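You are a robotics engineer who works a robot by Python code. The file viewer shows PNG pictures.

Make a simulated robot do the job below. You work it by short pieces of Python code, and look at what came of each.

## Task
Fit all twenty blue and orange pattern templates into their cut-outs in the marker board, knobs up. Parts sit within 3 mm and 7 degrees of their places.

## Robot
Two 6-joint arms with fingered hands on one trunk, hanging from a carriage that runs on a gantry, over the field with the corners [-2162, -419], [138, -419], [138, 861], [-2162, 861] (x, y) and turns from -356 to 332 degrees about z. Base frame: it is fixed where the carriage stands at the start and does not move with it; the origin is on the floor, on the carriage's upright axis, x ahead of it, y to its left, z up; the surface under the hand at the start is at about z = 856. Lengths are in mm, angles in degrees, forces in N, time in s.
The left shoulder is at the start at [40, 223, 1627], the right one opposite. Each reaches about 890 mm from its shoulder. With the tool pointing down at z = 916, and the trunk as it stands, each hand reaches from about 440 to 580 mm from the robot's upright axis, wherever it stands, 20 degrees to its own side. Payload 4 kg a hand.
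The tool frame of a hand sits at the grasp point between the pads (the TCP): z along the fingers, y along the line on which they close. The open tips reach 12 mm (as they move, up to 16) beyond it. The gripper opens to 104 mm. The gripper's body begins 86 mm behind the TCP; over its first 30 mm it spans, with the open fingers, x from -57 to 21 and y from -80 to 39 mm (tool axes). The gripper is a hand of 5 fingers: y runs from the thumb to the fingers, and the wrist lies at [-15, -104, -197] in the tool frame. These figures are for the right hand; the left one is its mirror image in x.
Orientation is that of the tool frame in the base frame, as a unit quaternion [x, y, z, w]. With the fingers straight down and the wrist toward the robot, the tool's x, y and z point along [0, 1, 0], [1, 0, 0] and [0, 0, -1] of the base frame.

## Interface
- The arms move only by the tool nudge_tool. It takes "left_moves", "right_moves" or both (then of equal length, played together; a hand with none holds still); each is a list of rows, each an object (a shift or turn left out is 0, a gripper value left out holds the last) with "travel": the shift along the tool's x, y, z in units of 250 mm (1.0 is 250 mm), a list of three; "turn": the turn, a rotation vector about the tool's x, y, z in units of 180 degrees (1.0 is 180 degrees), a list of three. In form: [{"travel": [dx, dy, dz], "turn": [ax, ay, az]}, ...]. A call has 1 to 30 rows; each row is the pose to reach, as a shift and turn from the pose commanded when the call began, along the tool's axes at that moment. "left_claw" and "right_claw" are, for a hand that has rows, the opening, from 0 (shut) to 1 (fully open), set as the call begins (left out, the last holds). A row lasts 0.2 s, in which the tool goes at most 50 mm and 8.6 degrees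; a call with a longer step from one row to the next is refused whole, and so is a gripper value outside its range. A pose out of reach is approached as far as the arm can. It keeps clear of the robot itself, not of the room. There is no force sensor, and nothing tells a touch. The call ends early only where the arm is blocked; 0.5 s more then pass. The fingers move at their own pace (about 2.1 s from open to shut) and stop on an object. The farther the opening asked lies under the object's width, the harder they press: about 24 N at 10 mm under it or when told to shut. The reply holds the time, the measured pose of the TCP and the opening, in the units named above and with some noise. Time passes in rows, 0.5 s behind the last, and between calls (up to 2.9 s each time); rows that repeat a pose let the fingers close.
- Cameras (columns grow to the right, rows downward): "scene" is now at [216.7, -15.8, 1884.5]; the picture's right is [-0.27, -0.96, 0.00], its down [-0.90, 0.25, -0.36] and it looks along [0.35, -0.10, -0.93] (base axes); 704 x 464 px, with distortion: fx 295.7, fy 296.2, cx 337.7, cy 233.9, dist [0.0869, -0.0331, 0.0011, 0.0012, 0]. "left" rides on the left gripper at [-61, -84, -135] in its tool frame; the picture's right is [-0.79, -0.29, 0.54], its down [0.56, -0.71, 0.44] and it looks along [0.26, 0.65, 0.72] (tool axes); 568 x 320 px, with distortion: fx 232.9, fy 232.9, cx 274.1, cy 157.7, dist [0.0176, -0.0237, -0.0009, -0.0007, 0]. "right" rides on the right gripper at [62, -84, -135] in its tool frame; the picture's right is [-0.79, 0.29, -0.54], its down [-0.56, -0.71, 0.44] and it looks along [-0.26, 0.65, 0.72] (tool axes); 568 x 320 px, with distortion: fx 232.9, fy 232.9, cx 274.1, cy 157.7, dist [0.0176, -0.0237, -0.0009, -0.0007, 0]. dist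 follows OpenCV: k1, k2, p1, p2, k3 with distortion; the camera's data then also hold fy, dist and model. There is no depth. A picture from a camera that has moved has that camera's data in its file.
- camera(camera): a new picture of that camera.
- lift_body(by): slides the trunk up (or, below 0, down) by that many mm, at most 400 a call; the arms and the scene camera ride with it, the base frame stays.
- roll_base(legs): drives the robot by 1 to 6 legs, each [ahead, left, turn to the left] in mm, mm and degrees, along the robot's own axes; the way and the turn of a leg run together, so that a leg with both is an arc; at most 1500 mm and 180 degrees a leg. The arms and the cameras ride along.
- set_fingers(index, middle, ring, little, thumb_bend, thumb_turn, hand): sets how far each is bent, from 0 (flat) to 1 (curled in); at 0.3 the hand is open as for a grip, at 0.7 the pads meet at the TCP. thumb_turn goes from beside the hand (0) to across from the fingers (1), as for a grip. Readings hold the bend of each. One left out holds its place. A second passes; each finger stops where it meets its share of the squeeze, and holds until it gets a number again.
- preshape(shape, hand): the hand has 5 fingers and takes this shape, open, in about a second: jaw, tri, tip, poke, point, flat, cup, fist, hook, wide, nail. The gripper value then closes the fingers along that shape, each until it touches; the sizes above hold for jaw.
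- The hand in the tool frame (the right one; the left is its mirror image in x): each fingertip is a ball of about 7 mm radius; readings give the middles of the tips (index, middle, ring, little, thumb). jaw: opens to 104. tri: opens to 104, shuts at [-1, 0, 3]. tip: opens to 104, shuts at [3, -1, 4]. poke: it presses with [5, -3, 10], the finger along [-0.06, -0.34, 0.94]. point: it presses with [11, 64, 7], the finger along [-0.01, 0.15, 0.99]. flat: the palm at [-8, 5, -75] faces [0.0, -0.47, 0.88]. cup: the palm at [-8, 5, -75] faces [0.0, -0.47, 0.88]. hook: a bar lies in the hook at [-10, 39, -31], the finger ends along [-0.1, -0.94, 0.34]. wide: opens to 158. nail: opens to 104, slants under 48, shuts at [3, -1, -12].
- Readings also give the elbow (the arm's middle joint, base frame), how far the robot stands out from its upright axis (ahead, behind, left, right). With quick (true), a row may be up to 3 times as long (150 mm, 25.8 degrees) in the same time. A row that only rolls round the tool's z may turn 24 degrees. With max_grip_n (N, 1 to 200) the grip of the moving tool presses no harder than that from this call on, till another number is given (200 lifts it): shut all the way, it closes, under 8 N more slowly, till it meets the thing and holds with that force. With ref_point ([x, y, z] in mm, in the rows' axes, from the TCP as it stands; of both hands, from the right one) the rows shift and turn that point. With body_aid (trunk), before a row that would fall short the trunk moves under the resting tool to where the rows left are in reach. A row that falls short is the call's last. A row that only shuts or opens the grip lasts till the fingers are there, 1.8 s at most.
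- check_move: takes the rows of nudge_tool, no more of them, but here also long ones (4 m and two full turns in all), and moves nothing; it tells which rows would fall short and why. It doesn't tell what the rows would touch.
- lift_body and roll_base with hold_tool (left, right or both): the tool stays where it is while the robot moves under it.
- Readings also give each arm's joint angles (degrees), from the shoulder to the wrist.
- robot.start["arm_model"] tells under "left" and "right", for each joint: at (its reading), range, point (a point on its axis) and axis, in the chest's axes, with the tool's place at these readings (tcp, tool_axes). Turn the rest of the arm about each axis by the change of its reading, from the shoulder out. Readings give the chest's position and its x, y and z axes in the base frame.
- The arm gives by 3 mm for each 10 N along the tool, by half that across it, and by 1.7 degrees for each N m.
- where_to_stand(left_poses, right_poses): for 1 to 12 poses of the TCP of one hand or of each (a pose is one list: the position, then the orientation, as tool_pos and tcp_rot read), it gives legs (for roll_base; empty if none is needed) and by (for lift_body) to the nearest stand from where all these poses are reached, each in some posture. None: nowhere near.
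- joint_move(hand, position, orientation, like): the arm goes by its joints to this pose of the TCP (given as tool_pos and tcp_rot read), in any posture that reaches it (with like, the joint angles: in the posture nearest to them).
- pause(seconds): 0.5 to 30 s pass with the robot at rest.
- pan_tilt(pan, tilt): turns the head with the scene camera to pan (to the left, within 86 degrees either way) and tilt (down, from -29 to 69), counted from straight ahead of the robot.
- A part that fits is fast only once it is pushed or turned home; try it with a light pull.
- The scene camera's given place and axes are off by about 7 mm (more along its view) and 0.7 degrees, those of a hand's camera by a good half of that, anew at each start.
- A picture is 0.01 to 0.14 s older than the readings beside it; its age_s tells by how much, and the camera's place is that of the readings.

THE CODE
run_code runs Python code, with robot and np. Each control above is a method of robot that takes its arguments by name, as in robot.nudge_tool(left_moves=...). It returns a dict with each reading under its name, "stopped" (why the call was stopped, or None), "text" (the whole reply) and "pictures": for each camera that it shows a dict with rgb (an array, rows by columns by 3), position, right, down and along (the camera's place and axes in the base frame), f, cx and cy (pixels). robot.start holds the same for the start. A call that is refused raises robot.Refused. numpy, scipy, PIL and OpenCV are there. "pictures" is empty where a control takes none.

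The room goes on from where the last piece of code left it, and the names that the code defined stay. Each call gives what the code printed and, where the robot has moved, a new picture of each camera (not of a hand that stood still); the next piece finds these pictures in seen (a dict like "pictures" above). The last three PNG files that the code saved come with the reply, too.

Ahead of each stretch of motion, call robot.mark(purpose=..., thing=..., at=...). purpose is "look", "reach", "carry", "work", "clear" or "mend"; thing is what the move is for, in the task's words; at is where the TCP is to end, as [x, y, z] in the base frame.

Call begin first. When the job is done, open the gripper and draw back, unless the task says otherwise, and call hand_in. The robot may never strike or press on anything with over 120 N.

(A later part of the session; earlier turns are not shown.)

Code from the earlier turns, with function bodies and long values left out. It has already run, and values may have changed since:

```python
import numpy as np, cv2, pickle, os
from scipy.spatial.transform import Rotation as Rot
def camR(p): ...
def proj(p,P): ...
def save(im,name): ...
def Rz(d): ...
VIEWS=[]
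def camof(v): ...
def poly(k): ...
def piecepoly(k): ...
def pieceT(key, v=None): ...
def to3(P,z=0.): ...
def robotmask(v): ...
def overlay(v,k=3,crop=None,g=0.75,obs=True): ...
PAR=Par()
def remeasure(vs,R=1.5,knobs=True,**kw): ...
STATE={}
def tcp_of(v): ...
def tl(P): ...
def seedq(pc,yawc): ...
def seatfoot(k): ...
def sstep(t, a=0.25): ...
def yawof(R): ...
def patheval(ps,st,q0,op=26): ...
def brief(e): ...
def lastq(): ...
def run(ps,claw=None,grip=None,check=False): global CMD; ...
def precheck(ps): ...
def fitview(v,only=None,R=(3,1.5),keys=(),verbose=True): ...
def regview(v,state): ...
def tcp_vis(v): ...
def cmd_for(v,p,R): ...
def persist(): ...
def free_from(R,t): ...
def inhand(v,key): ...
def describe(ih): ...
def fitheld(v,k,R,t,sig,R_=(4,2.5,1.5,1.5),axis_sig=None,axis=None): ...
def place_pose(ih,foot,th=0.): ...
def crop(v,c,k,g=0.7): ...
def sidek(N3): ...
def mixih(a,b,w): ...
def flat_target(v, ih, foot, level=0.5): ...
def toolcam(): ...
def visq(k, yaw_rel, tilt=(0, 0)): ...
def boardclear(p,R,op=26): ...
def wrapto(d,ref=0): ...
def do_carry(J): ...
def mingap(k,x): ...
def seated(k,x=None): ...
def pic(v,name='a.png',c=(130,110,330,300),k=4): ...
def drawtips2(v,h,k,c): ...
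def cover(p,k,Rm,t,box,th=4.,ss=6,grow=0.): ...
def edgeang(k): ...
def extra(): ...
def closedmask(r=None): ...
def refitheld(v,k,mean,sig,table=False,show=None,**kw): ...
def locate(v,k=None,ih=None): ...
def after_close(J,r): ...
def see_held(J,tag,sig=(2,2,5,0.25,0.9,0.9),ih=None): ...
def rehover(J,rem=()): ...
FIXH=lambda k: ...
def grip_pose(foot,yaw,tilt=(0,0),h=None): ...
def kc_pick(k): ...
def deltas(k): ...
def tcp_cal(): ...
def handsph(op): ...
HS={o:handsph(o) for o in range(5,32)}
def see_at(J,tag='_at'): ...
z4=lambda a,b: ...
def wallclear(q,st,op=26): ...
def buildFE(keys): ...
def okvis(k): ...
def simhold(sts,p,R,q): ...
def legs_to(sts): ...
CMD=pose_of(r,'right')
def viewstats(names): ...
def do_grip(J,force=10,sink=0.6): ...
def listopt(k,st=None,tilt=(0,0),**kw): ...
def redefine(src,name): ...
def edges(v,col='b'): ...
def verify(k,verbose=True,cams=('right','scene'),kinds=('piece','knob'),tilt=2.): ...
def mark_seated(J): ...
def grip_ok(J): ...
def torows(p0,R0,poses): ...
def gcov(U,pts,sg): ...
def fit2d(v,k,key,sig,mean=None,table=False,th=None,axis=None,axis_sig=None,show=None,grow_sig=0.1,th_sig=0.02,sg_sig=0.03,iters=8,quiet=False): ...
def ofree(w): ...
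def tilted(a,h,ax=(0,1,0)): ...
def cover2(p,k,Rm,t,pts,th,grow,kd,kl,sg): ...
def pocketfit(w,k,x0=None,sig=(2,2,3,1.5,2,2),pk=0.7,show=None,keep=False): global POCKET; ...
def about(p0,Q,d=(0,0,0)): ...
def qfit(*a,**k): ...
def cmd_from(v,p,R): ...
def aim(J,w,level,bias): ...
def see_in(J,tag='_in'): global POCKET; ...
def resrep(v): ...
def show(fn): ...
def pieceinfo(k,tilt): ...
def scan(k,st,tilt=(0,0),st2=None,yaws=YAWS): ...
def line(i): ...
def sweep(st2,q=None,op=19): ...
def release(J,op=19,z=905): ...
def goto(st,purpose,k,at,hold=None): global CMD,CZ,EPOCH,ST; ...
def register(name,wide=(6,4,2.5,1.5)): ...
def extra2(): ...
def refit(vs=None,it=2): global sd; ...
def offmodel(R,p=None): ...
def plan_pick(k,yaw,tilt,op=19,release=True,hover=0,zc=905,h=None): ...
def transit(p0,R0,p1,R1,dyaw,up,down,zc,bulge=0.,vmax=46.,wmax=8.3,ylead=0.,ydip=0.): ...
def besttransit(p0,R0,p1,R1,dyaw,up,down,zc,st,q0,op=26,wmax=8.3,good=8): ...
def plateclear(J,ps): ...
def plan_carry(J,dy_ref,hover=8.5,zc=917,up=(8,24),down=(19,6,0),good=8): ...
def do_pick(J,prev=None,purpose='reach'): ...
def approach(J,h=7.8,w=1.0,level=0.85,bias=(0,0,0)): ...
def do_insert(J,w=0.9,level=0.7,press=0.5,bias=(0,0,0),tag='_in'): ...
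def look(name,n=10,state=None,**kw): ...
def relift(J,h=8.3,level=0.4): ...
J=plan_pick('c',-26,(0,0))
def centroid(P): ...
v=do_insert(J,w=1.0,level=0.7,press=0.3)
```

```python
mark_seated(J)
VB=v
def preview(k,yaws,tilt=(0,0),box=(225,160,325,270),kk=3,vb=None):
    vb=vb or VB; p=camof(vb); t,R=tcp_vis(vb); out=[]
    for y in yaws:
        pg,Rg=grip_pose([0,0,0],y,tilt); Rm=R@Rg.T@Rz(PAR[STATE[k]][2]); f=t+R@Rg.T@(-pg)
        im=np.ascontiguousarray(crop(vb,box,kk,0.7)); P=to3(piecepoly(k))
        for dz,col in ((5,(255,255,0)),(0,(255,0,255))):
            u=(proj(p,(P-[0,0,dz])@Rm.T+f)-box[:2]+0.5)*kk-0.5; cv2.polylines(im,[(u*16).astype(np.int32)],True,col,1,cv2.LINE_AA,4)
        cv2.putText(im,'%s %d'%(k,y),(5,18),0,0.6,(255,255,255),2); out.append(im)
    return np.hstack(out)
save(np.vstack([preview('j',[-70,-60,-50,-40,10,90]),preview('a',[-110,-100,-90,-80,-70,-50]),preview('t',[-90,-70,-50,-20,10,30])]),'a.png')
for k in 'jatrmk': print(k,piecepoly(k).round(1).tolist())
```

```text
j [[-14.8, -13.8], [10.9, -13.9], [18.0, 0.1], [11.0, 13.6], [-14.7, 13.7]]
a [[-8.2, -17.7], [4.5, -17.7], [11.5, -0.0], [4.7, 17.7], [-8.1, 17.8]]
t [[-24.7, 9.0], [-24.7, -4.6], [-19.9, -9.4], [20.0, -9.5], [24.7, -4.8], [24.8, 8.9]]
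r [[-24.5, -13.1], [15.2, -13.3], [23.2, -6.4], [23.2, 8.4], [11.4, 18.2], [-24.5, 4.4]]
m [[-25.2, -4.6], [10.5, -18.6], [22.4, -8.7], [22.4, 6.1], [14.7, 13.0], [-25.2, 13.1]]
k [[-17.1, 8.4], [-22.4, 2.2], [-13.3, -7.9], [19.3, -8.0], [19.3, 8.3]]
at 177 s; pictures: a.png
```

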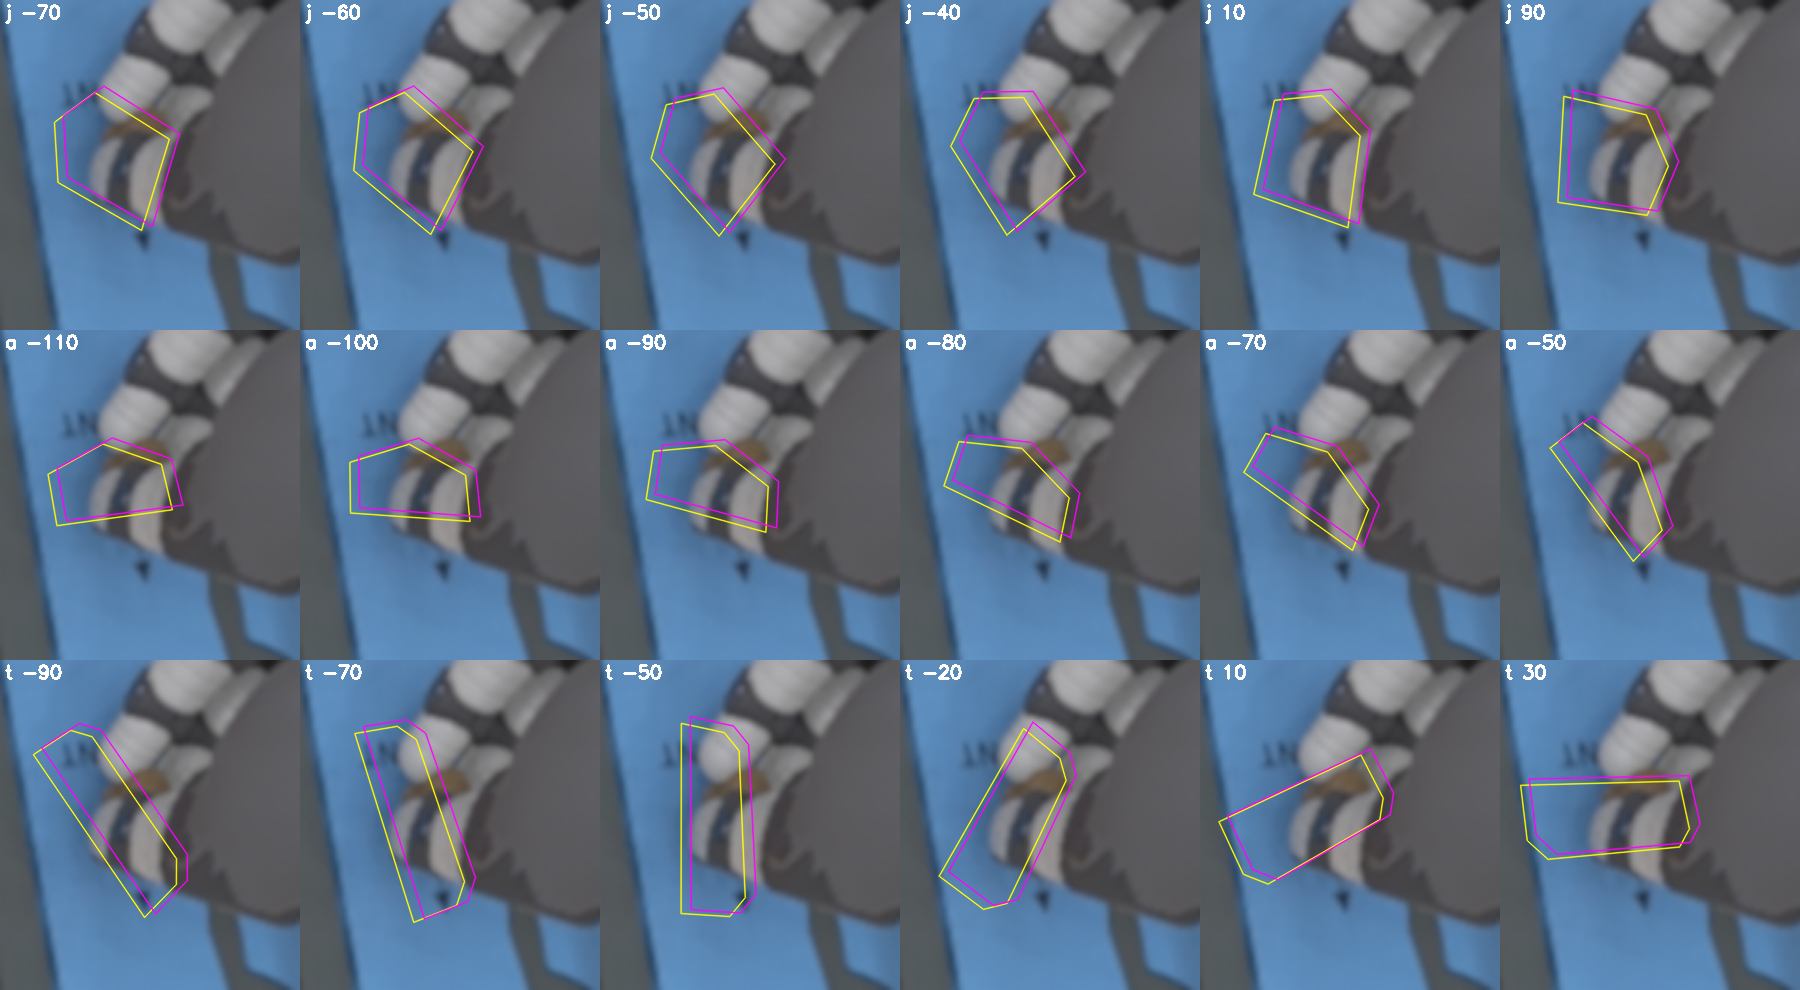

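```python
fa=pieceT(STATE['a'])[1]; Bd=poly('BOARD'); print(fa,Bd.round(1),PAR['zb']-fa[2])
print(HS[19].round(1)[:12])
for y in (-100,-95,-90,-85,-80):
    print(y,[round(boardclear(*grip_pose(fa,y,(0,0),h),op),2) for op,h in ((19,10.3),(19,13),(16,10.3),(16,11),(15,10.6),(12,10.3))])
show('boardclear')
J2=plan_pick('a',-90,(0,0),op=18,hover=3)
```

```text
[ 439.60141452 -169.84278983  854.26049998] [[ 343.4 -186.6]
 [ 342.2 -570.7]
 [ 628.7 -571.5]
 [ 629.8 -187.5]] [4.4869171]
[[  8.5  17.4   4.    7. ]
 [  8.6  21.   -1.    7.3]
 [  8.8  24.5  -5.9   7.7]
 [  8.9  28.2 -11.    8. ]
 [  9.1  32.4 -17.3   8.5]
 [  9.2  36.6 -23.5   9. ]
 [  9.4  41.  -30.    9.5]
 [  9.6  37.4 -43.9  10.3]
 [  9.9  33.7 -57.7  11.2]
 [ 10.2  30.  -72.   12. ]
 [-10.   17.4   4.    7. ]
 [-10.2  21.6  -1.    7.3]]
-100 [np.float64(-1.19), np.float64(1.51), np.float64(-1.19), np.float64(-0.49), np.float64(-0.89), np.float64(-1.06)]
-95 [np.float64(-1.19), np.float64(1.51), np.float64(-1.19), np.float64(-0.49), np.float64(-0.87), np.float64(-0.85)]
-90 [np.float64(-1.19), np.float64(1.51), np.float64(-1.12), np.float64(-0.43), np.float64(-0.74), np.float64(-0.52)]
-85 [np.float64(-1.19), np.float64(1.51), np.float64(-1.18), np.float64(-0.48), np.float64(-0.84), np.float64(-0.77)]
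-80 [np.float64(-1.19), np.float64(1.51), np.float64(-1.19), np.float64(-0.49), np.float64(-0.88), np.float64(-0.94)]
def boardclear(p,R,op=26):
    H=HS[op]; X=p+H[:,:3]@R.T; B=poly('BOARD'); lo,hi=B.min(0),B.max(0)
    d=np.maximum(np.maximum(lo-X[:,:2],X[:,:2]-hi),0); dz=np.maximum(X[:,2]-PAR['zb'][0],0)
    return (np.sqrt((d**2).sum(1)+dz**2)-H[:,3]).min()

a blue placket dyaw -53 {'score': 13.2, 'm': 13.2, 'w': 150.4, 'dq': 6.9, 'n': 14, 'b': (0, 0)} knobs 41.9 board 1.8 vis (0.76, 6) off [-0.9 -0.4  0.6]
at 177 s; pictures: none, as the robot has not moved
```

```python
src='''
def see_at(J,tag='_at'):
    k=J['k']; v=look(k+tag); v['mask']=closedmask()|robotmask(v); vk=('view',v['name'],'right'); PAR.v[vk][3:]=camR(v).T@(CMD[0]+offmodel(CMD[1],CMD[0])-tcp_of(v)[0])
    old=PAR[STATE[k]].copy(); n=locate(v); refit(None,1); remeasure([v],1.5); refit(None,1)
    Rm,foot=pieceT(STATE[k]); key=('free',k,v['name']); m=free_from(Rm,foot); PAR.add(key,m,[1,1,1.5,0.3,0.1,0.1])
    try: print(qfit(v,k,key,[1,1,1.5,0.3,0.1,0.1],m,table=STATE[k][0]=='table',show='b.png',quiet=True)); d=PAR[key]-m
    except Exception as ex: print('no fit',ex); d=np.zeros(6)
    J['foot']=foot+0.7*d[[0,1,3]]; J['pg'],J['Rg']=grip_pose(J['foot'],J['yaw'],J['tilt'],J['h']); t,R=tcp_vis(v)
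    print(n,'map moved',(PAR[STATE[k]]-old).round(2),'fit-map',d[:4].round(2),'hand off by (tool)',(R.T@(t-J['pg'])).round(2),'vis-cmd',(t-CMD[0]).round(2)); J['v']=v
    return v
def settle(J,op=14,by=-1.2,dz=0.):
    pc,Rc=cmd_for(J['v'],J['pg']+J['Rg']@[0,by,0]+[0,0,dz],J['Rg']); print('settle',(pc-CMD[0]).round(2))
    r=run([(np.r_[pc[:2],CMD[0][2]-0.3*(CMD[0][2]-pc[2])],CMD[1]),(pc,CMD[1])],claw=op/104.); print('tips',np.array(r['right_fingertips'])[[0,1,4]].tolist())
def close(J,force=10):
    r=run([CMD],claw=0.0,grip=force); return after_close(J,r)
'''
open('/workdir/runs/start0/lib15.py','a').write(src); exec(src)
J=plan_pick('a',-90,(0,0),op=19,hover=3.2,h=10.6)
R_=J['ps'][-1][1]; d=R_@np.array([0,-1.0,0]); J['ps']=J['ps'][:-5]+[(p+d,R) for p,R in J['ps'][-5:]]
v=do_pick(J,'c')
save(overlay(v,3,(0,0,400,320)),'a.png')
```

```text
a blue placket dyaw -53 {'score': 13.2, 'm': 13.2, 'w': 150.4, 'dq': 6.9, 'n': 14, 'b': (0, 0)} knobs 41.9 board 2.3 vis (0.76, 6) off [-0.9 -0.4  0.6]
a_at t 181.2 tcp [ 439.43 -168.99  873.48] yaw -90.12 err [-3.21 -0.54  2.07] [ 0.04 -0.   -0.12] read-cam [2.6 0.4 0. ] open 18.8 cz 1489.9
fit2d a [ 439.56 -169.95  -74.91  854.28   -0.      0.01] grow,kd,kl,th,sg [0.28 0.36 0.84 4.7  1.55] sd [0.17 0.23 0.74 0.29 0.1  0.1 ] px 456 rms 1.90 
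(324, 0.3) map moved [ 0.02 -0.01  0.07] fit-map [-0.06 -0.1  -0.42  0.01] hand off by (tool) [-1.14 -1.32 -4.31] vis-cmd [-2.11 -0.15  1.77]
at 181 s; pictures: scene, right, b.png, a.png
```

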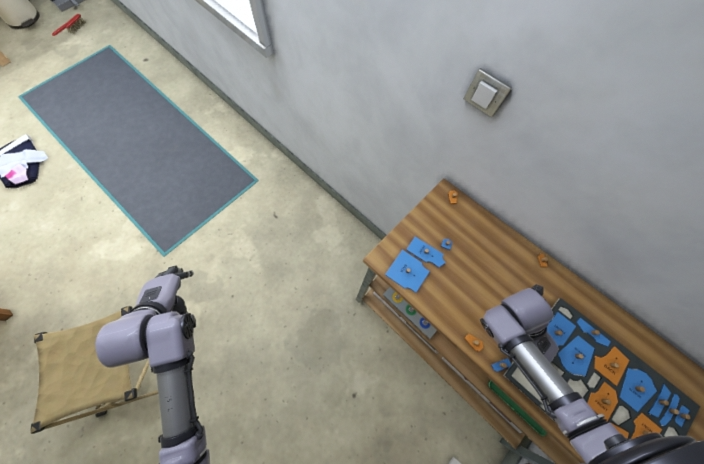

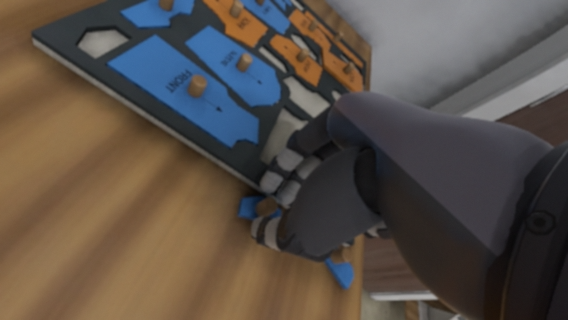

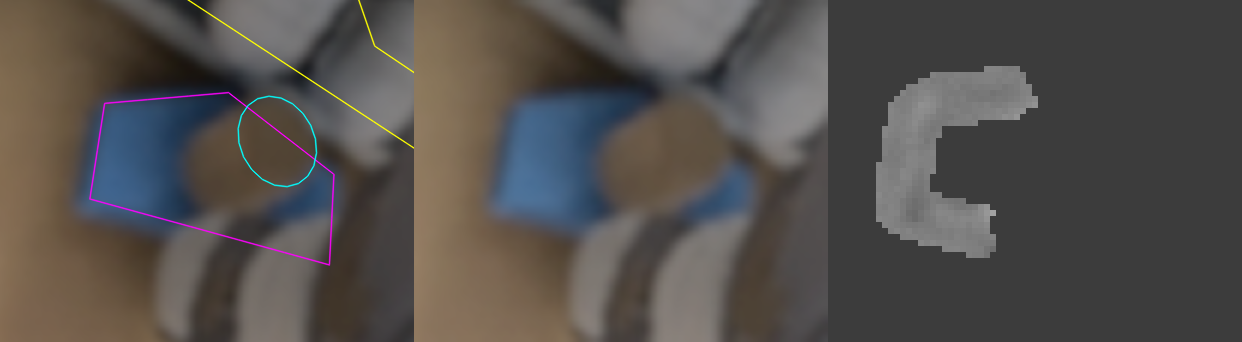

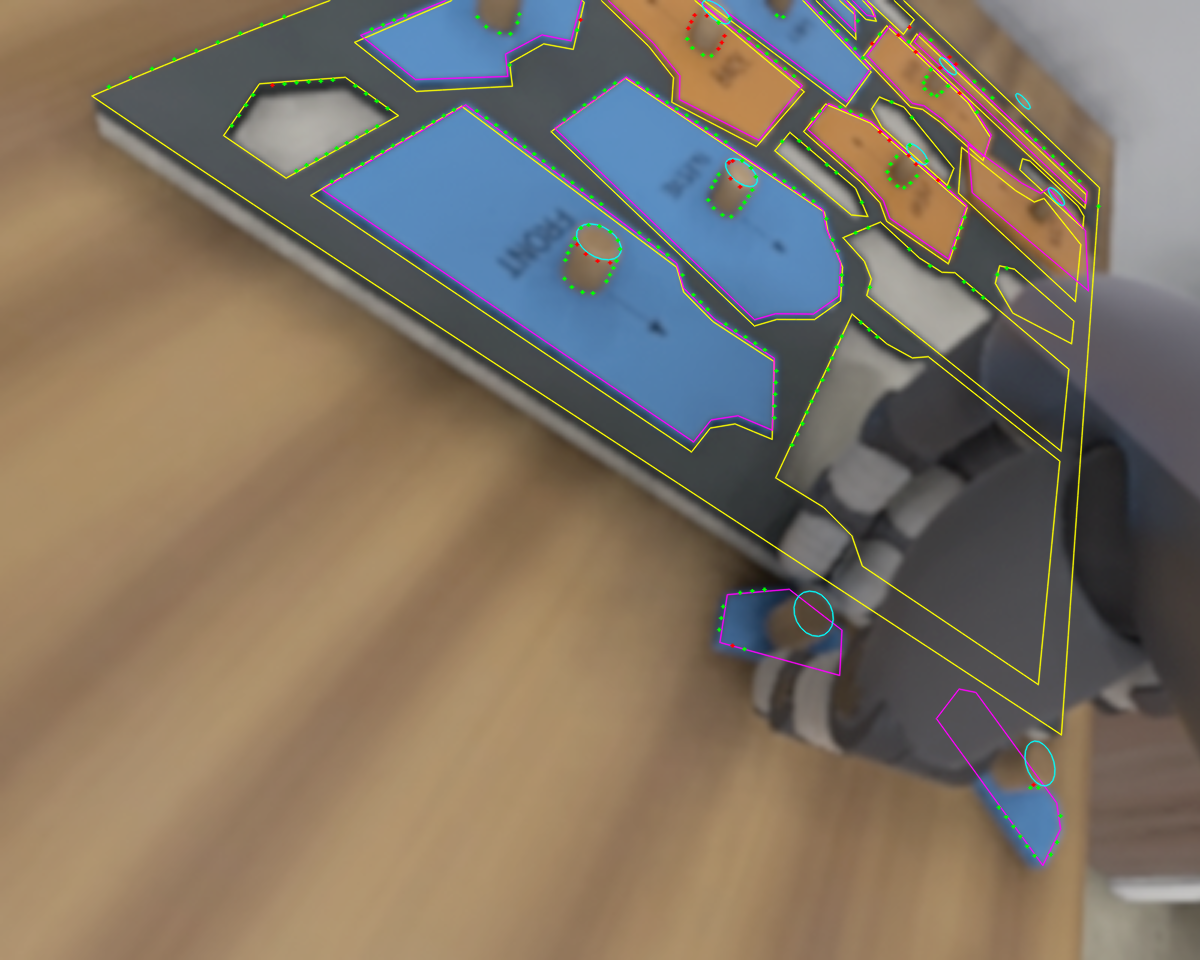

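```python
settle(J,op=14,by=-1.3); v=close(J); grip_ok(J); plan_carry(J,75)
save(overlay(v,3,(0,0,400,320)),'a.png')
```

```text
settle [ 1.15 -0.02 -4.31]
tips [[7.7, 13.4, 3.6], [-9.9, 14.1, 2.5], [-0.2, -11.7, 2.7]]
tips [[5.9, 6.5, 4.2], [-10.2, 9.7, 4.2], [-0.2, -9.1, 3.5]] open 4.0
a_grip t 183.2 tcp [ 442.73 -168.78  869.63] yaw -90.04 err [-1.06 -0.31  2.52] [ 0.08  0.   -0.04] read-cam [1.3 0.7 1.2] open 4.0 cz 1489.9
located (315, 0.24)
fit2d a [ 438.9  -169.03  -80.93  854.29   -0.03    0.34] grow,kd,kl,th,sg [0.28 0.29 0.96 4.7  1.55] sd [0.18 0.3  1.09 0.2  0.69 0.68] px 359 rms 3.23 
   foot [-4.32  0.07 14.82] axis@tips [-4.23  0.07] tilt(x,y) [ 0.46 -0.03] spin 80.88
   shift on closing [-0.72  0.82] spin -6.4 vis-cmd [-0.6  -0.49  2.01]
a dyaw 80.9 to yaw -9 {'score': 11.6, 'm': 11.6, 'w': 78.7, 'dq': 9.0, 'n': 16, 'b': (0, 0)} knobs at seat 37.6 plate 21.6
at 183 s; pictures: scene, right, b.png, a.png
```

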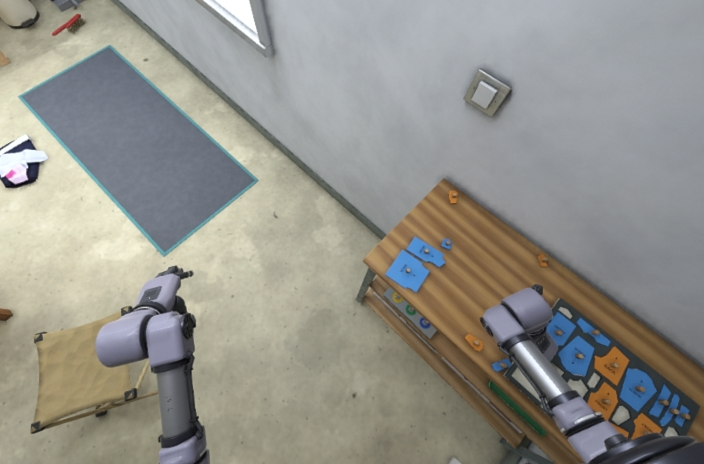

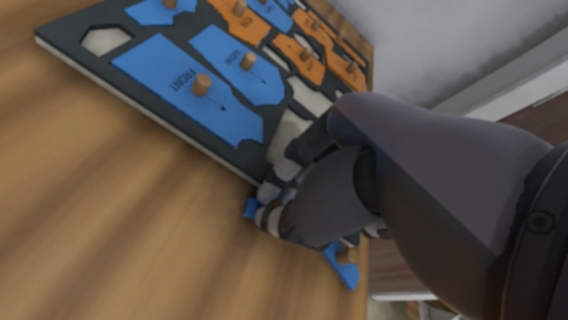

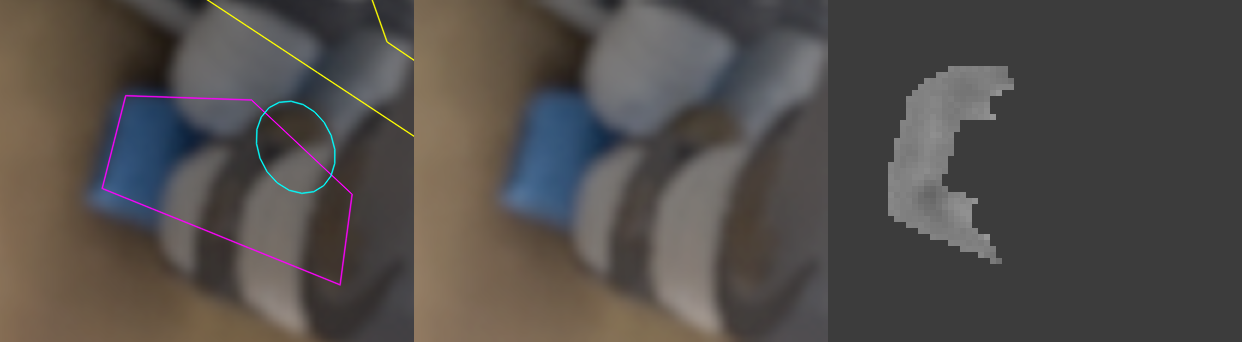

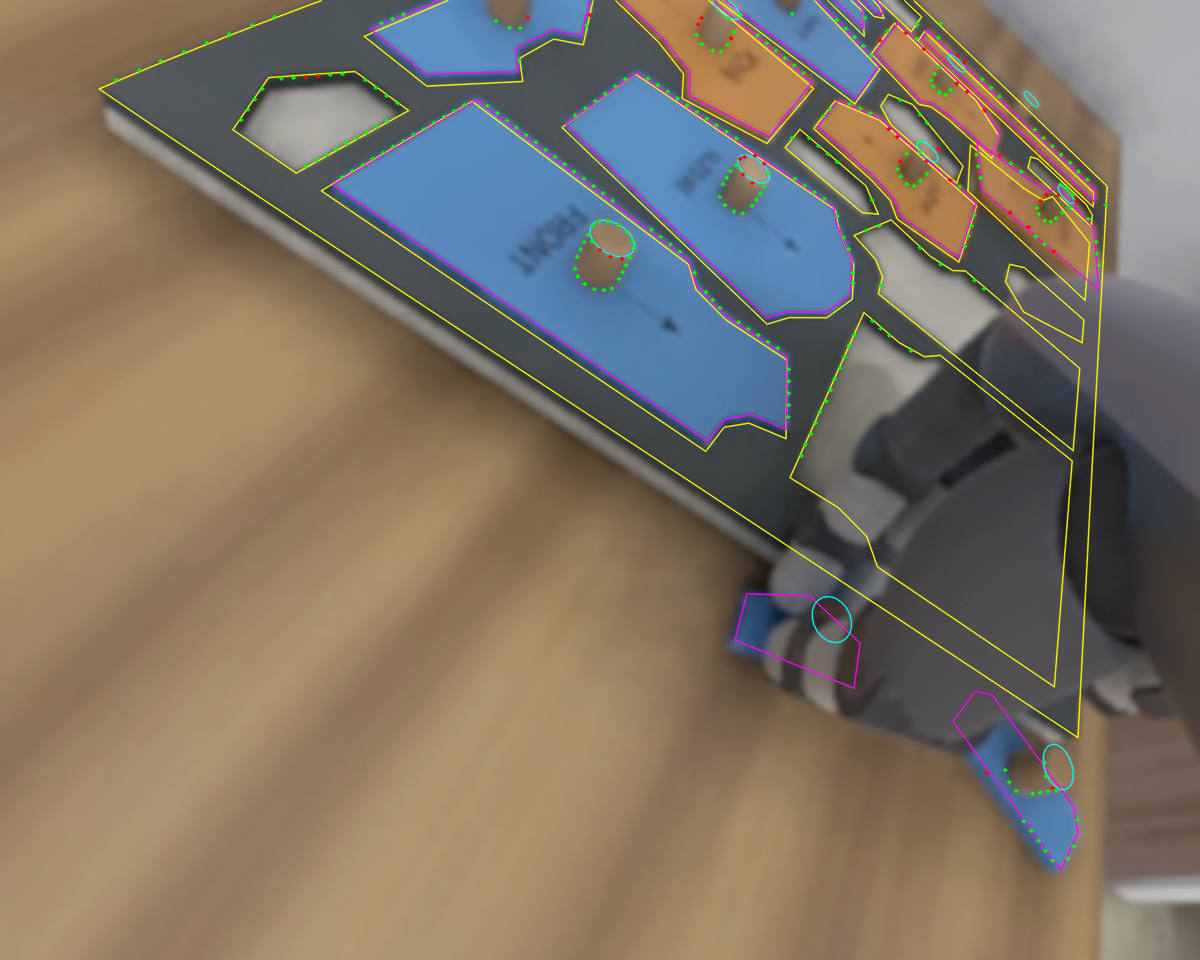

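```python
plan_carry(J,75,hover=9)
v=do_carry(J); rehover(J)
save(overlay(v,3,(0,0,400,320)),'a.png')
```

```text
a dyaw 80.9 to yaw -9 {'score': 11.6, 'm': 11.6, 'w': 78.7, 'dq': 9.0, 'n': 16, 'b': (0, 0)} knobs at seat 37.6 plate 21.6
tips [[5.4, 5.4, 2.9], [-10.2, 9.7, 4.2], [0.2, -7.9, 2.3]]
a_hov t 186.8 tcp [ 604.49 -214.31  883.61] yaw -9.06 err [-0.28  0.03 -0.08] [0.42 0.15 0.01] read-cam [ 1.1 -0.5  0.5] open 4.4 cz 1489.9
located (102, 0.19)
fit2d a [ 605.22 -217.99   -2.71  869.59   -0.01    0.18] grow,kd,kl,th,sg [0.28 0.28 0.91 4.7  1.54] sd [0.34 0.18 1.28 0.25 0.89 0.89] px 341 rms 1.66 
   foot [-4.27  1.21 14.8 ] axis@tips [-4.2  1.2] tilt(x,y) [ 0.4  -0.04] spin 83.67
   was foot [-4.32  0.07 14.82] axis@tips [-4.23  0.07] tilt(x,y) [ 0.46 -0.03] spin 80.88
   off seat: xy [ 1.3  -0.62] spin -2.71 height 9.13 tilt [-0.   0.2] | vis-cmd [-0.03  0.66  0.74]
   off seat: xy [ 1.27 -0.59] spin -2.71 height 9.16 tilt [-0.   0.2] mad 0.14 zs-zb [1.73058174]
at 187 s; pictures: scene, right, b.png, a.png
```

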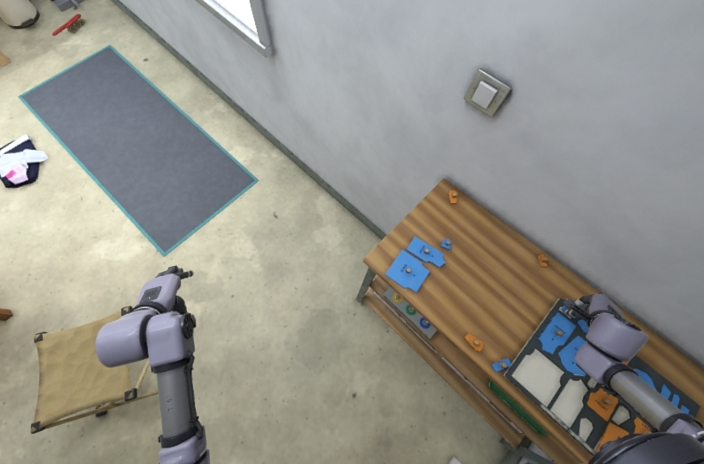

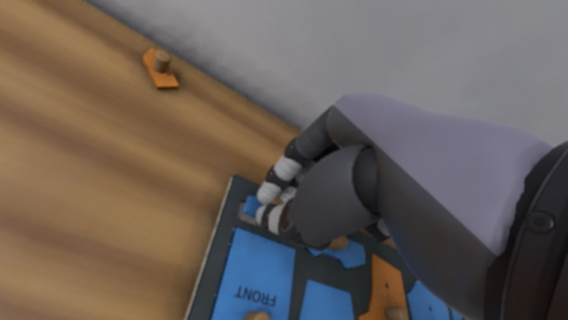

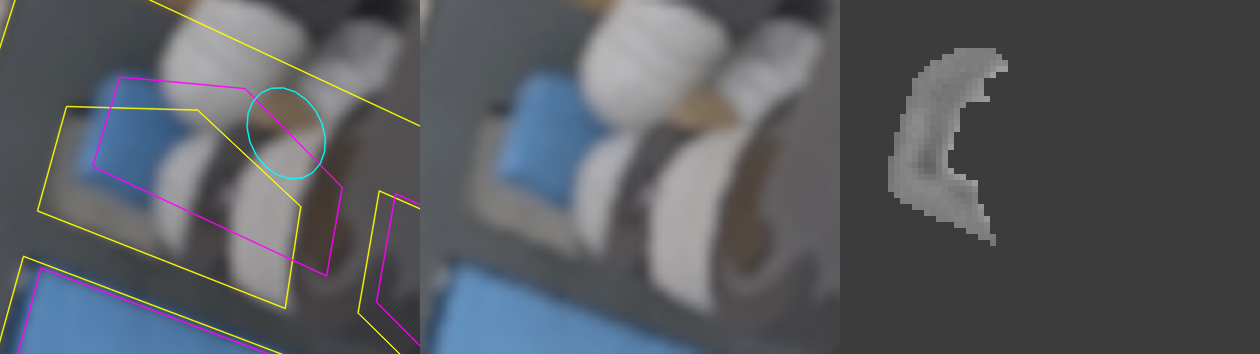

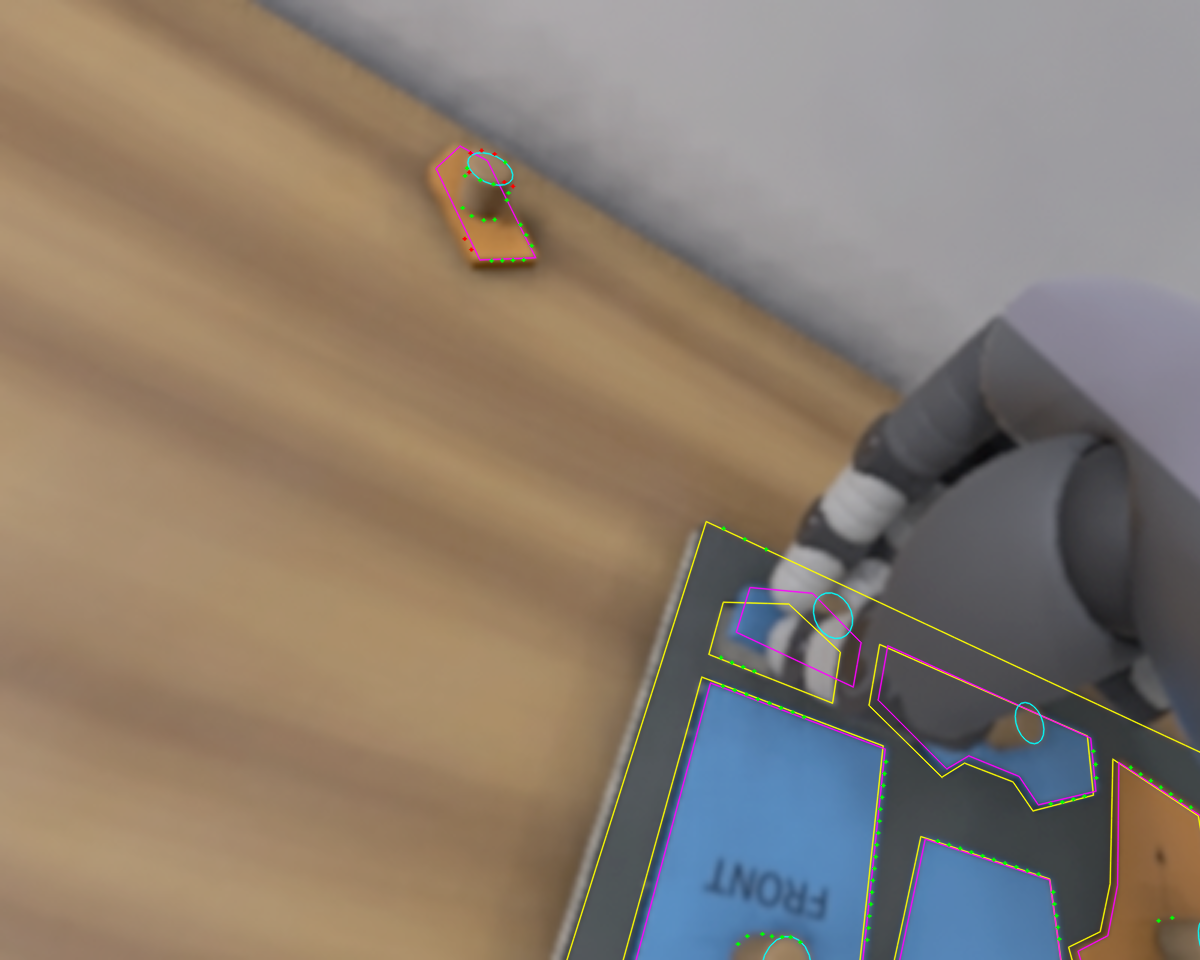

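```python
names=['b_hov','d_hov','l_hov','g_hov','o_hov','o_hov3','s_hov','e_hov','e_hov2','f_hov','f_hov2','e_hovx','c_hov','c_hov2']
VN={}
for w in VIEWS:
    if w['name'] not in VN or 'mask' in w: VN[w['name']]=w
ref=VN['c_hov2']
def gray(w): g=w['rgb'].astype(np.float32).mean(2); return np.log(g+20)
save(np.vstack([np.hstack([crop(VN[n],(245,170,305,245),4,0.7) for n in names[i:i+7]]) for i in (0,7)]+[np.hstack([crop(w,(245,170,305,245),4,0.7) for w in [v]*7])]),'a.png')
CAL={}
for n in names:
    w=VN[n]; k=n[0]; key=('free',k,n); x0=PAR[key].copy(); t,R=tcp_vis(w)
    m=x0.copy(); m[:2]=(t+R@[-2,0.5,13.7])[:2]; m[3]=(t+R@[-2,0.5,13.7])[2]; PAR.v[key][:]=m
    s=qfit(w,k,key,[3,3,5,0.5,1.5,1.5],m,quiet=True); f,Rm=inhand(w,key); z=Rm[:,2]; ax=(f+z*(4-f[2])/z[2])[:2]; CAL[n]=ax
    print(n,describe((f,Rm)),s[-9:],np.array(w['read']['right_fingertips'])[[0,1,4],:2].tolist())
```

```text
b_hov foot [-2.11 -0.76 13.66] axis@tips [-1.91 -0.95] tilt(x,y) [ 1.2  -1.15] spin -13.17 rms 1.16  [[6.0, 6.9], [-9.4, 7.9], [0.0, -10.9]]
d_hov foot [-2.27 -0.71 13.65] axis@tips [-2.56 -0.31] tilt(x,y) [-1.72  2.38] spin -12.75 rms 1.06  [[5.8, 7.6], [-10.4, 7.6], [-0.1, -10.6]]
l_hov foot [-2.88  0.65 13.36] axis@tips [-2.79  0.92] tilt(x,y) [0.55 1.63] spin -15.06 rms 1.01  [[6.7, 8.0], [-9.8, 10.1], [-0.1, -9.5]]
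g_hov foot [-2.74 -1.03 13.43] axis@tips [-2.76 -1.06] tilt(x,y) [-0.12 -0.14] spin 52.73 rms 2.04  [[5.9, 7.3], [-10.3, 8.3], [-0.6, -11.6]]
o_hov foot [-1.63  1.04 13.4 ] axis@tips [-1.61  1.19] tilt(x,y) [0.17 0.97] spin 29.37 rms 1.02  [[6.6, 9.6], [-10.2, 9.0], [1.0, -8.9]]
o_hov3 foot [-2.09  0.36 13.53] axis@tips [-1.91  0.38] tilt(x,y) [1.1 0.1] spin 31.05 rms 1.13  [[5.9, 8.6], [-9.3, 8.3], [1.2, -10.0]]
s_hov foot [-1.35 -0.02 13.21] axis@tips [-1.43  0.01] tilt(x,y) [-0.47  0.21] spin -12.38 rms 1.24  [[6.6, 8.4], [-10.3, 7.8], [-0.2, -10.2]]
e_hov foot [-3.58  2.8  13.38] axis@tips [-3.47  3.12] tilt(x,y) [0.66 1.93] spin 11.50 rms 1.30  [[5.6, 8.3], [-10.2, 13.1], [-0.5, -7.1]]
e_hov2 foot [-3.47  1.93 13.56] axis@tips [-3.44  2.32] tilt(x,y) [0.18 2.32] spin 11.66 rms 1.47  [[5.6, 8.3], [-9.7, 11.6], [0.0, -7.9]]
f_hov foot [-2.82 -0.19 12.99] axis@tips [-2.89  0.18] tilt(x,y) [-0.45  2.31] spin 41.62 rms 1.05  [[5.9, 8.2], [-9.4, 8.2], [0.2, -10.3]]
f_hov2 foot [-2.8  -0.19 12.94] axis@tips [-2.85  0.17] tilt(x,y) [-0.32  2.28] spin 41.55 rms 1.21  [[5.9, 8.2], [-9.4, 8.2], [0.2, -10.3]]
e_hovx foot [-0.86  0.73 13.56] axis@tips [-1.1   0.88] tilt(x,y) [-1.44  0.94] spin 18.86 rms 1.46  [[5.3, 10.2], [-9.9, 8.2], [-0.1, -9.5]]
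c_hov foot [-1.37  0.97 13.96] axis@tips [-1.65  1.04] tilt(x,y) [-1.59  0.38] spin 53.37 rms 1.35  [[5.9, 9.4], [-10.0, 7.9], [-0.2, -8.7]]
c_hov2 foot [-1.25  0.99 13.75] axis@tips [-1.55  1.1 ] tilt(x,y) [-1.8   0.65] spin 53.36 rms 1.51  [[5.9, 9.4], [-10.0, 7.9], [-0.2, -8.7]]
at 187 s; pictures: a.png
```

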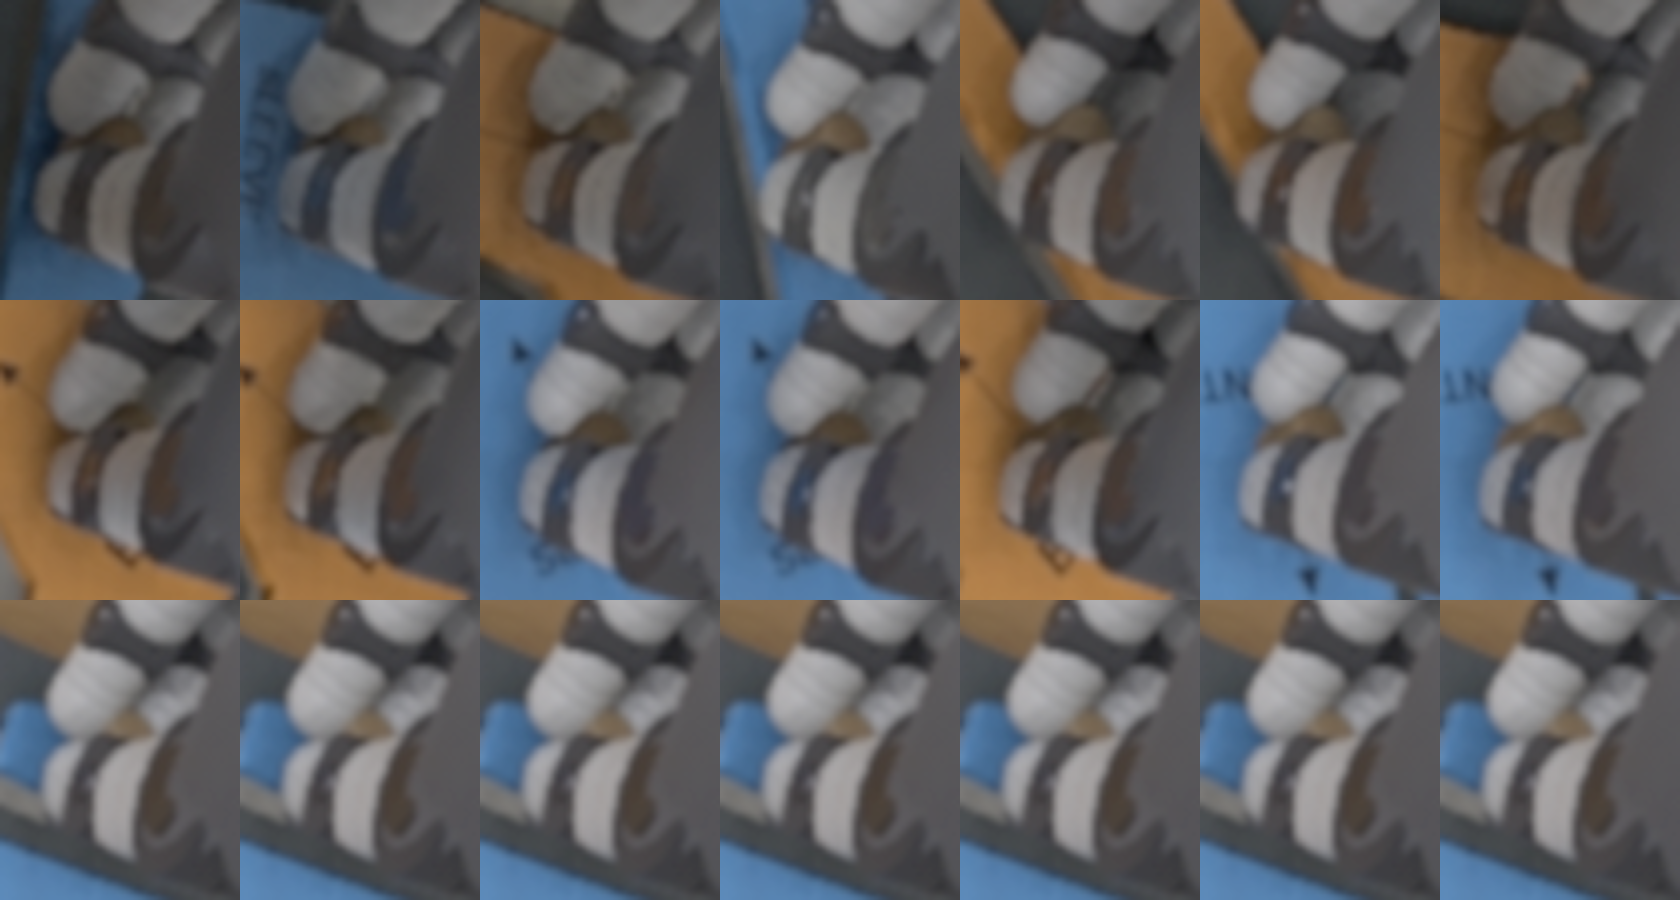

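```python
src='''
def fimg(w):
    g=np.log(w['rgb'].astype(np.float32).min(2)+25); return cv2.resize((cv2.GaussianBlur(g,(0,0),0.6)-cv2.GaussianBlur(g,(0,0),3.5))[150:270,230:330],None,fx=4,fy=4,interpolation=cv2.INTER_CUBIC)
PATCH={'thumb':(261,208,285,230),'index':(265,168,288,192)}
def fshift(w,ref):
    A,B=fimg(ref),fimg(w); out=[]
    for nm,(x0,y0,x1,y1) in PATCH.items():
        x0,x1,y0,y1=(x0-230)*4,(x1-230)*4,(y0-150)*4,(y1-150)*4; m=32
        c=cv2.matchTemplate(B[y0-m:y1+m,x0-m:x1+m],A[y0:y1,x0:x1],cv2.TM_CCOEFF_NORMED); j,i=np.unravel_index(c.argmax(),c.shape); out+=[(i-m)/4,(j-m)/4]
    return np.array(out)
'''
open('/workdir/runs/start0/lib15.py','a').write(src); exec(src)
FREF=VN['f_hov2']; F=np.array([fshift(VN[n],FREF) for n in names]); Yk=np.array([CAL[n] for n in names]); fa_=fshift(v,FREF)
for n,f_,y_ in zip(names,F,Yk): print(n,f_,y_.round(2))
print('a',fa_)
def ridge(F,Y,f,lam=0.6):
    mu,my=F.mean(0),Y.mean(0); W=np.linalg.solve((F-mu).T@(F-mu)+lam*np.eye(F.shape[1]),(F-mu).T@(Y-my)); return (f-mu)@W+my
loo=np.array([ridge(F[[j for j in range(len(F)) if names[j][:5]!=names[i][:5]]],Yk[[j for j in range(len(F)) if names[j][:5]!=names[i][:5]]],F[i])-Yk[i] for i in range(len(F))]); print('loo sd',loo.std(0).round(2),'a ->',ridge(F,Yk,fa_).round(2),'grip',ridge(F,Yk,fshift(J['vg'],FREF)).round(2))
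```

```text
b_hov [-0.5   0.    1.25  0.  ] [-1.91 -0.95]
d_hov [-0.25 -0.5   0.75  0.5 ] [-2.56 -0.31]
l_hov [ 0.5  -0.75  1.   -0.75] [-2.79  0.92]
g_hov [ 0.    1.25 -0.25  0.25] [-2.76 -1.06]
o_hov [ 0.   -1.    1.   -2.75] [-1.61  1.19]
o_hov3 [-0.75 -0.5   0.5  -1.75] [-1.91  0.38]
s_hov [-0.75  0.    1.25 -1.75] [-1.43  0.01]
e_hov [ 1.75 -3.75  0.5  -1.25] [-3.47  3.12]
e_hov2 [ 1.   -2.75  0.5  -0.5 ] [-3.44  2.32]
f_hov [0. 0. 0. 0.] [-2.89  0.18]
f_hov2 [0. 0. 0. 0.] [-2.85  0.17]
e_hovx [ 0.   -1.75  1.5  -3.75] [-1.1   0.88]
c_hov [ 0.   -2.    1.   -3.75] [-1.65  1.04]
c_hov2 [ 0.25 -2.25  1.   -3.75] [-1.55  1.1 ]
a [ 0.75 -2.5   0.25 -0.25]
loo sd [0.19 0.69] a -> [-3.36  1.83] grip [-2.75  0.02]
at 187 s; pictures: none, as the robot has not moved
```

```python
src='''
def knobfromfingers(w): return ridge(F,Yk,fshift(w,FREF))
def refine_small(J,zsig=0.45,tsig=1.5,asig=(0.45,0.7)):
    v=J['v']; k=J['k']; key=J['key']; t,R=tcp_vis(v); m=PAR[key].copy(); m0=free_from(R@J['ih0'][1],t+R@J['ih0'][0]); m[3:]=m0[3:]; ax=knobfromfingers(v)
    fit2d(v,k,key,[3,3,8,zsig,tsig,tsig],m,axis=ax,axis_sig=np.array(asig),show='b.png'); J['ih']=inhand(v,key); x=PAR[key]
    print('   fingers say',ax.round(2),'| off seat: xy',(x[:2]-seatfoot(k)[:2]).round(2),'spin %.2f'%x[2],'height %.2f'%(x[3]-PAR['zs'][0]),'tilt',x[4:].round(1))
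'''
open('/workdir/runs/start0/lib15.py','a').write(src); exec(src)
refine_small(J)
```

```text
Traceback (most recent call last):
  File "code159", line 9, in <module>
    refine_small(J)
    ~~~~~~~~~~~~^^^
ValueError: The truth value of an array with more than one element is ambiguous. Use a.any() or a.all()
at 187 s; pictures: none, as the robot has not moved
```

```python
s=open('/workdir/runs/start0/lib15.py').read().replace("if axis_sig:","if axis_sig is not None:")
open('/workdir/runs/start0/lib15.py','w').write(s); exec(s)
refine_small(J)
x_,C_=v['fit2d']; Rm,t=pieceT(J['key']); P=piecepoly('a')
for p_ in P:
    Jm=np.array([[1,0,-p_[1]*np.pi/180],[0,1,p_[0]*np.pi/180]]); print(p_.round(),np.sqrt(np.diag(Jm@C_[:3,:3]@Jm.T)).round(2))
```

```text
fit2d a [ 605.4  -217.91   -2.6   869.67   -1.16    0.69] grow,kd,kl,th,sg [0.25 0.28 1.03 4.7  1.54] sd [0.35 0.23 1.32 0.41 1.31 1.37] px 343 rms 1.80 
   foot [-4.19  1.4  14.76] axis@tips [-3.88  1.45] tilt(x,y) [1.61 0.29] spin 83.57
   fingers say [-3.36  1.83] | off seat: xy [ 1.47 -0.53] spin -2.60 height 9.21 tilt [-1.2  0.7]
[ -8. -18.] [0.69 0.26]
[  4. -18.] [0.69 0.28]
[11.  0.] [0.35 0.39]
[ 5. 18.] [0.33 0.28]
[-8. 18.] [0.33 0.26]
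at 187 s; pictures: b.png
```

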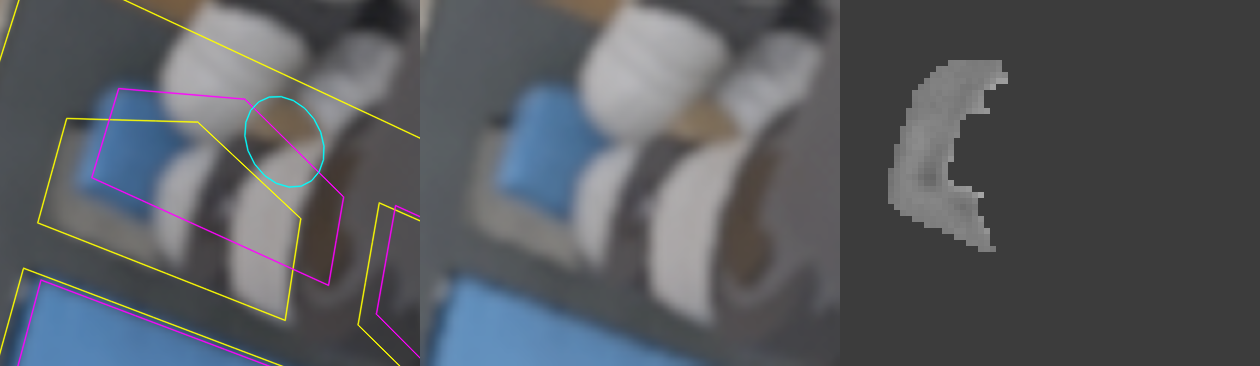

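```python
src='''
def dipped(J,a,ax,h,level=0.0,bias=(0,0,0)):
    k=J['k']; v=J['v']; sf=seatfoot(k)+[bias[0],bias[1],0]; ih=J['ih']; t,R=tcp_vis(v); x=free_from(R@ih[1],t)
    Q=Rot.from_rotvec(np.radians(a)*np.array(ax,float)).as_matrix()@Rz(bias[2]-x[2]); Rt=Q@R; pt=sf-Rt@ih[0]
    return cmd_from(v,pt+[0,0,h],Rt),pt
'''
open('/workdir/runs/start0/lib15.py','a').write(src); exec(src)
rows=[dipped(J,-2.0,(1,0,0),8.8)[0],dipped(J,-2.5,(1,0,0),7.4)[0]]
print([(p-CMD[0]).round(2) for p,R in rows])
r=run(rows); print(np.array(r['right_fingertips'])[[0,1,4]].tolist())
v=see_held(J,'_hov2',ih=J['ih']); rehover(J); refine_small(J)
save(overlay(v,3,(0,0,400,320)),'a.png')
```

```text
[array([-1.67,  1.01, -0.56]), array([-1.67,  1.14, -2.  ])]
[[5.4, 5.4, 2.9], [-10.2, 9.7, 4.2], [0.2, -7.9, 2.3]]
a_hov2 t 187.6 tcp [ 603.56 -213.09  881.9 ] yaw -6.45 err [0.46 0.11 0.22] [0.33 0.16 0.02] read-cam [-0.4  0.7  0.6] open 4.4 cz 1489.9
located (111, 0.13)
fit2d a [ 603.97 -217.45   -0.09  867.89   -2.63    0.13] grow,kd,kl,th,sg [0.27 0.28 0.91 4.7  1.54] sd [0.36 0.19 1.35 0.25 0.89 0.89] px 343 rms 1.75 
   foot [-4.34  1.38 14.81] axis@tips [-4.26  1.37] tilt(x,y) [ 0.4  -0.07] spin 83.66
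   was foot [-4.32  0.07 14.82] axis@tips [-4.23  0.07] tilt(x,y) [ 0.46 -0.03] spin 80.88
   off seat: xy [ 0.04 -0.07] spin -0.09 height 7.43 tilt [-2.6  0.1] | vis-cmd [0.02 0.78 0.84]
   off seat: xy [ 0.02 -0.04] spin -0.08 height 7.46 tilt [-2.6  0.1] mad 0.11 zs-zb [1.73088481]
fit2d a [ 604.15 -217.33    0.15  868.     -3.76    0.47] grow,kd,kl,th,sg [0.24 0.28 1.01 4.7  1.54] sd [0.37 0.24 1.37 0.41 1.31 1.37] px 343 rms 1.78 
   foot [-4.22  1.57 14.72] axis@tips [-3.93  1.6 ] tilt(x,y) [1.56 0.14] spin 83.42
   fingers say [-3.36  1.83] | off seat: xy [0.22 0.06] spin 0.15 height 7.54 tilt [-3.8  0.5]
at 188 s; pictures: scene, b.png, a.png
```

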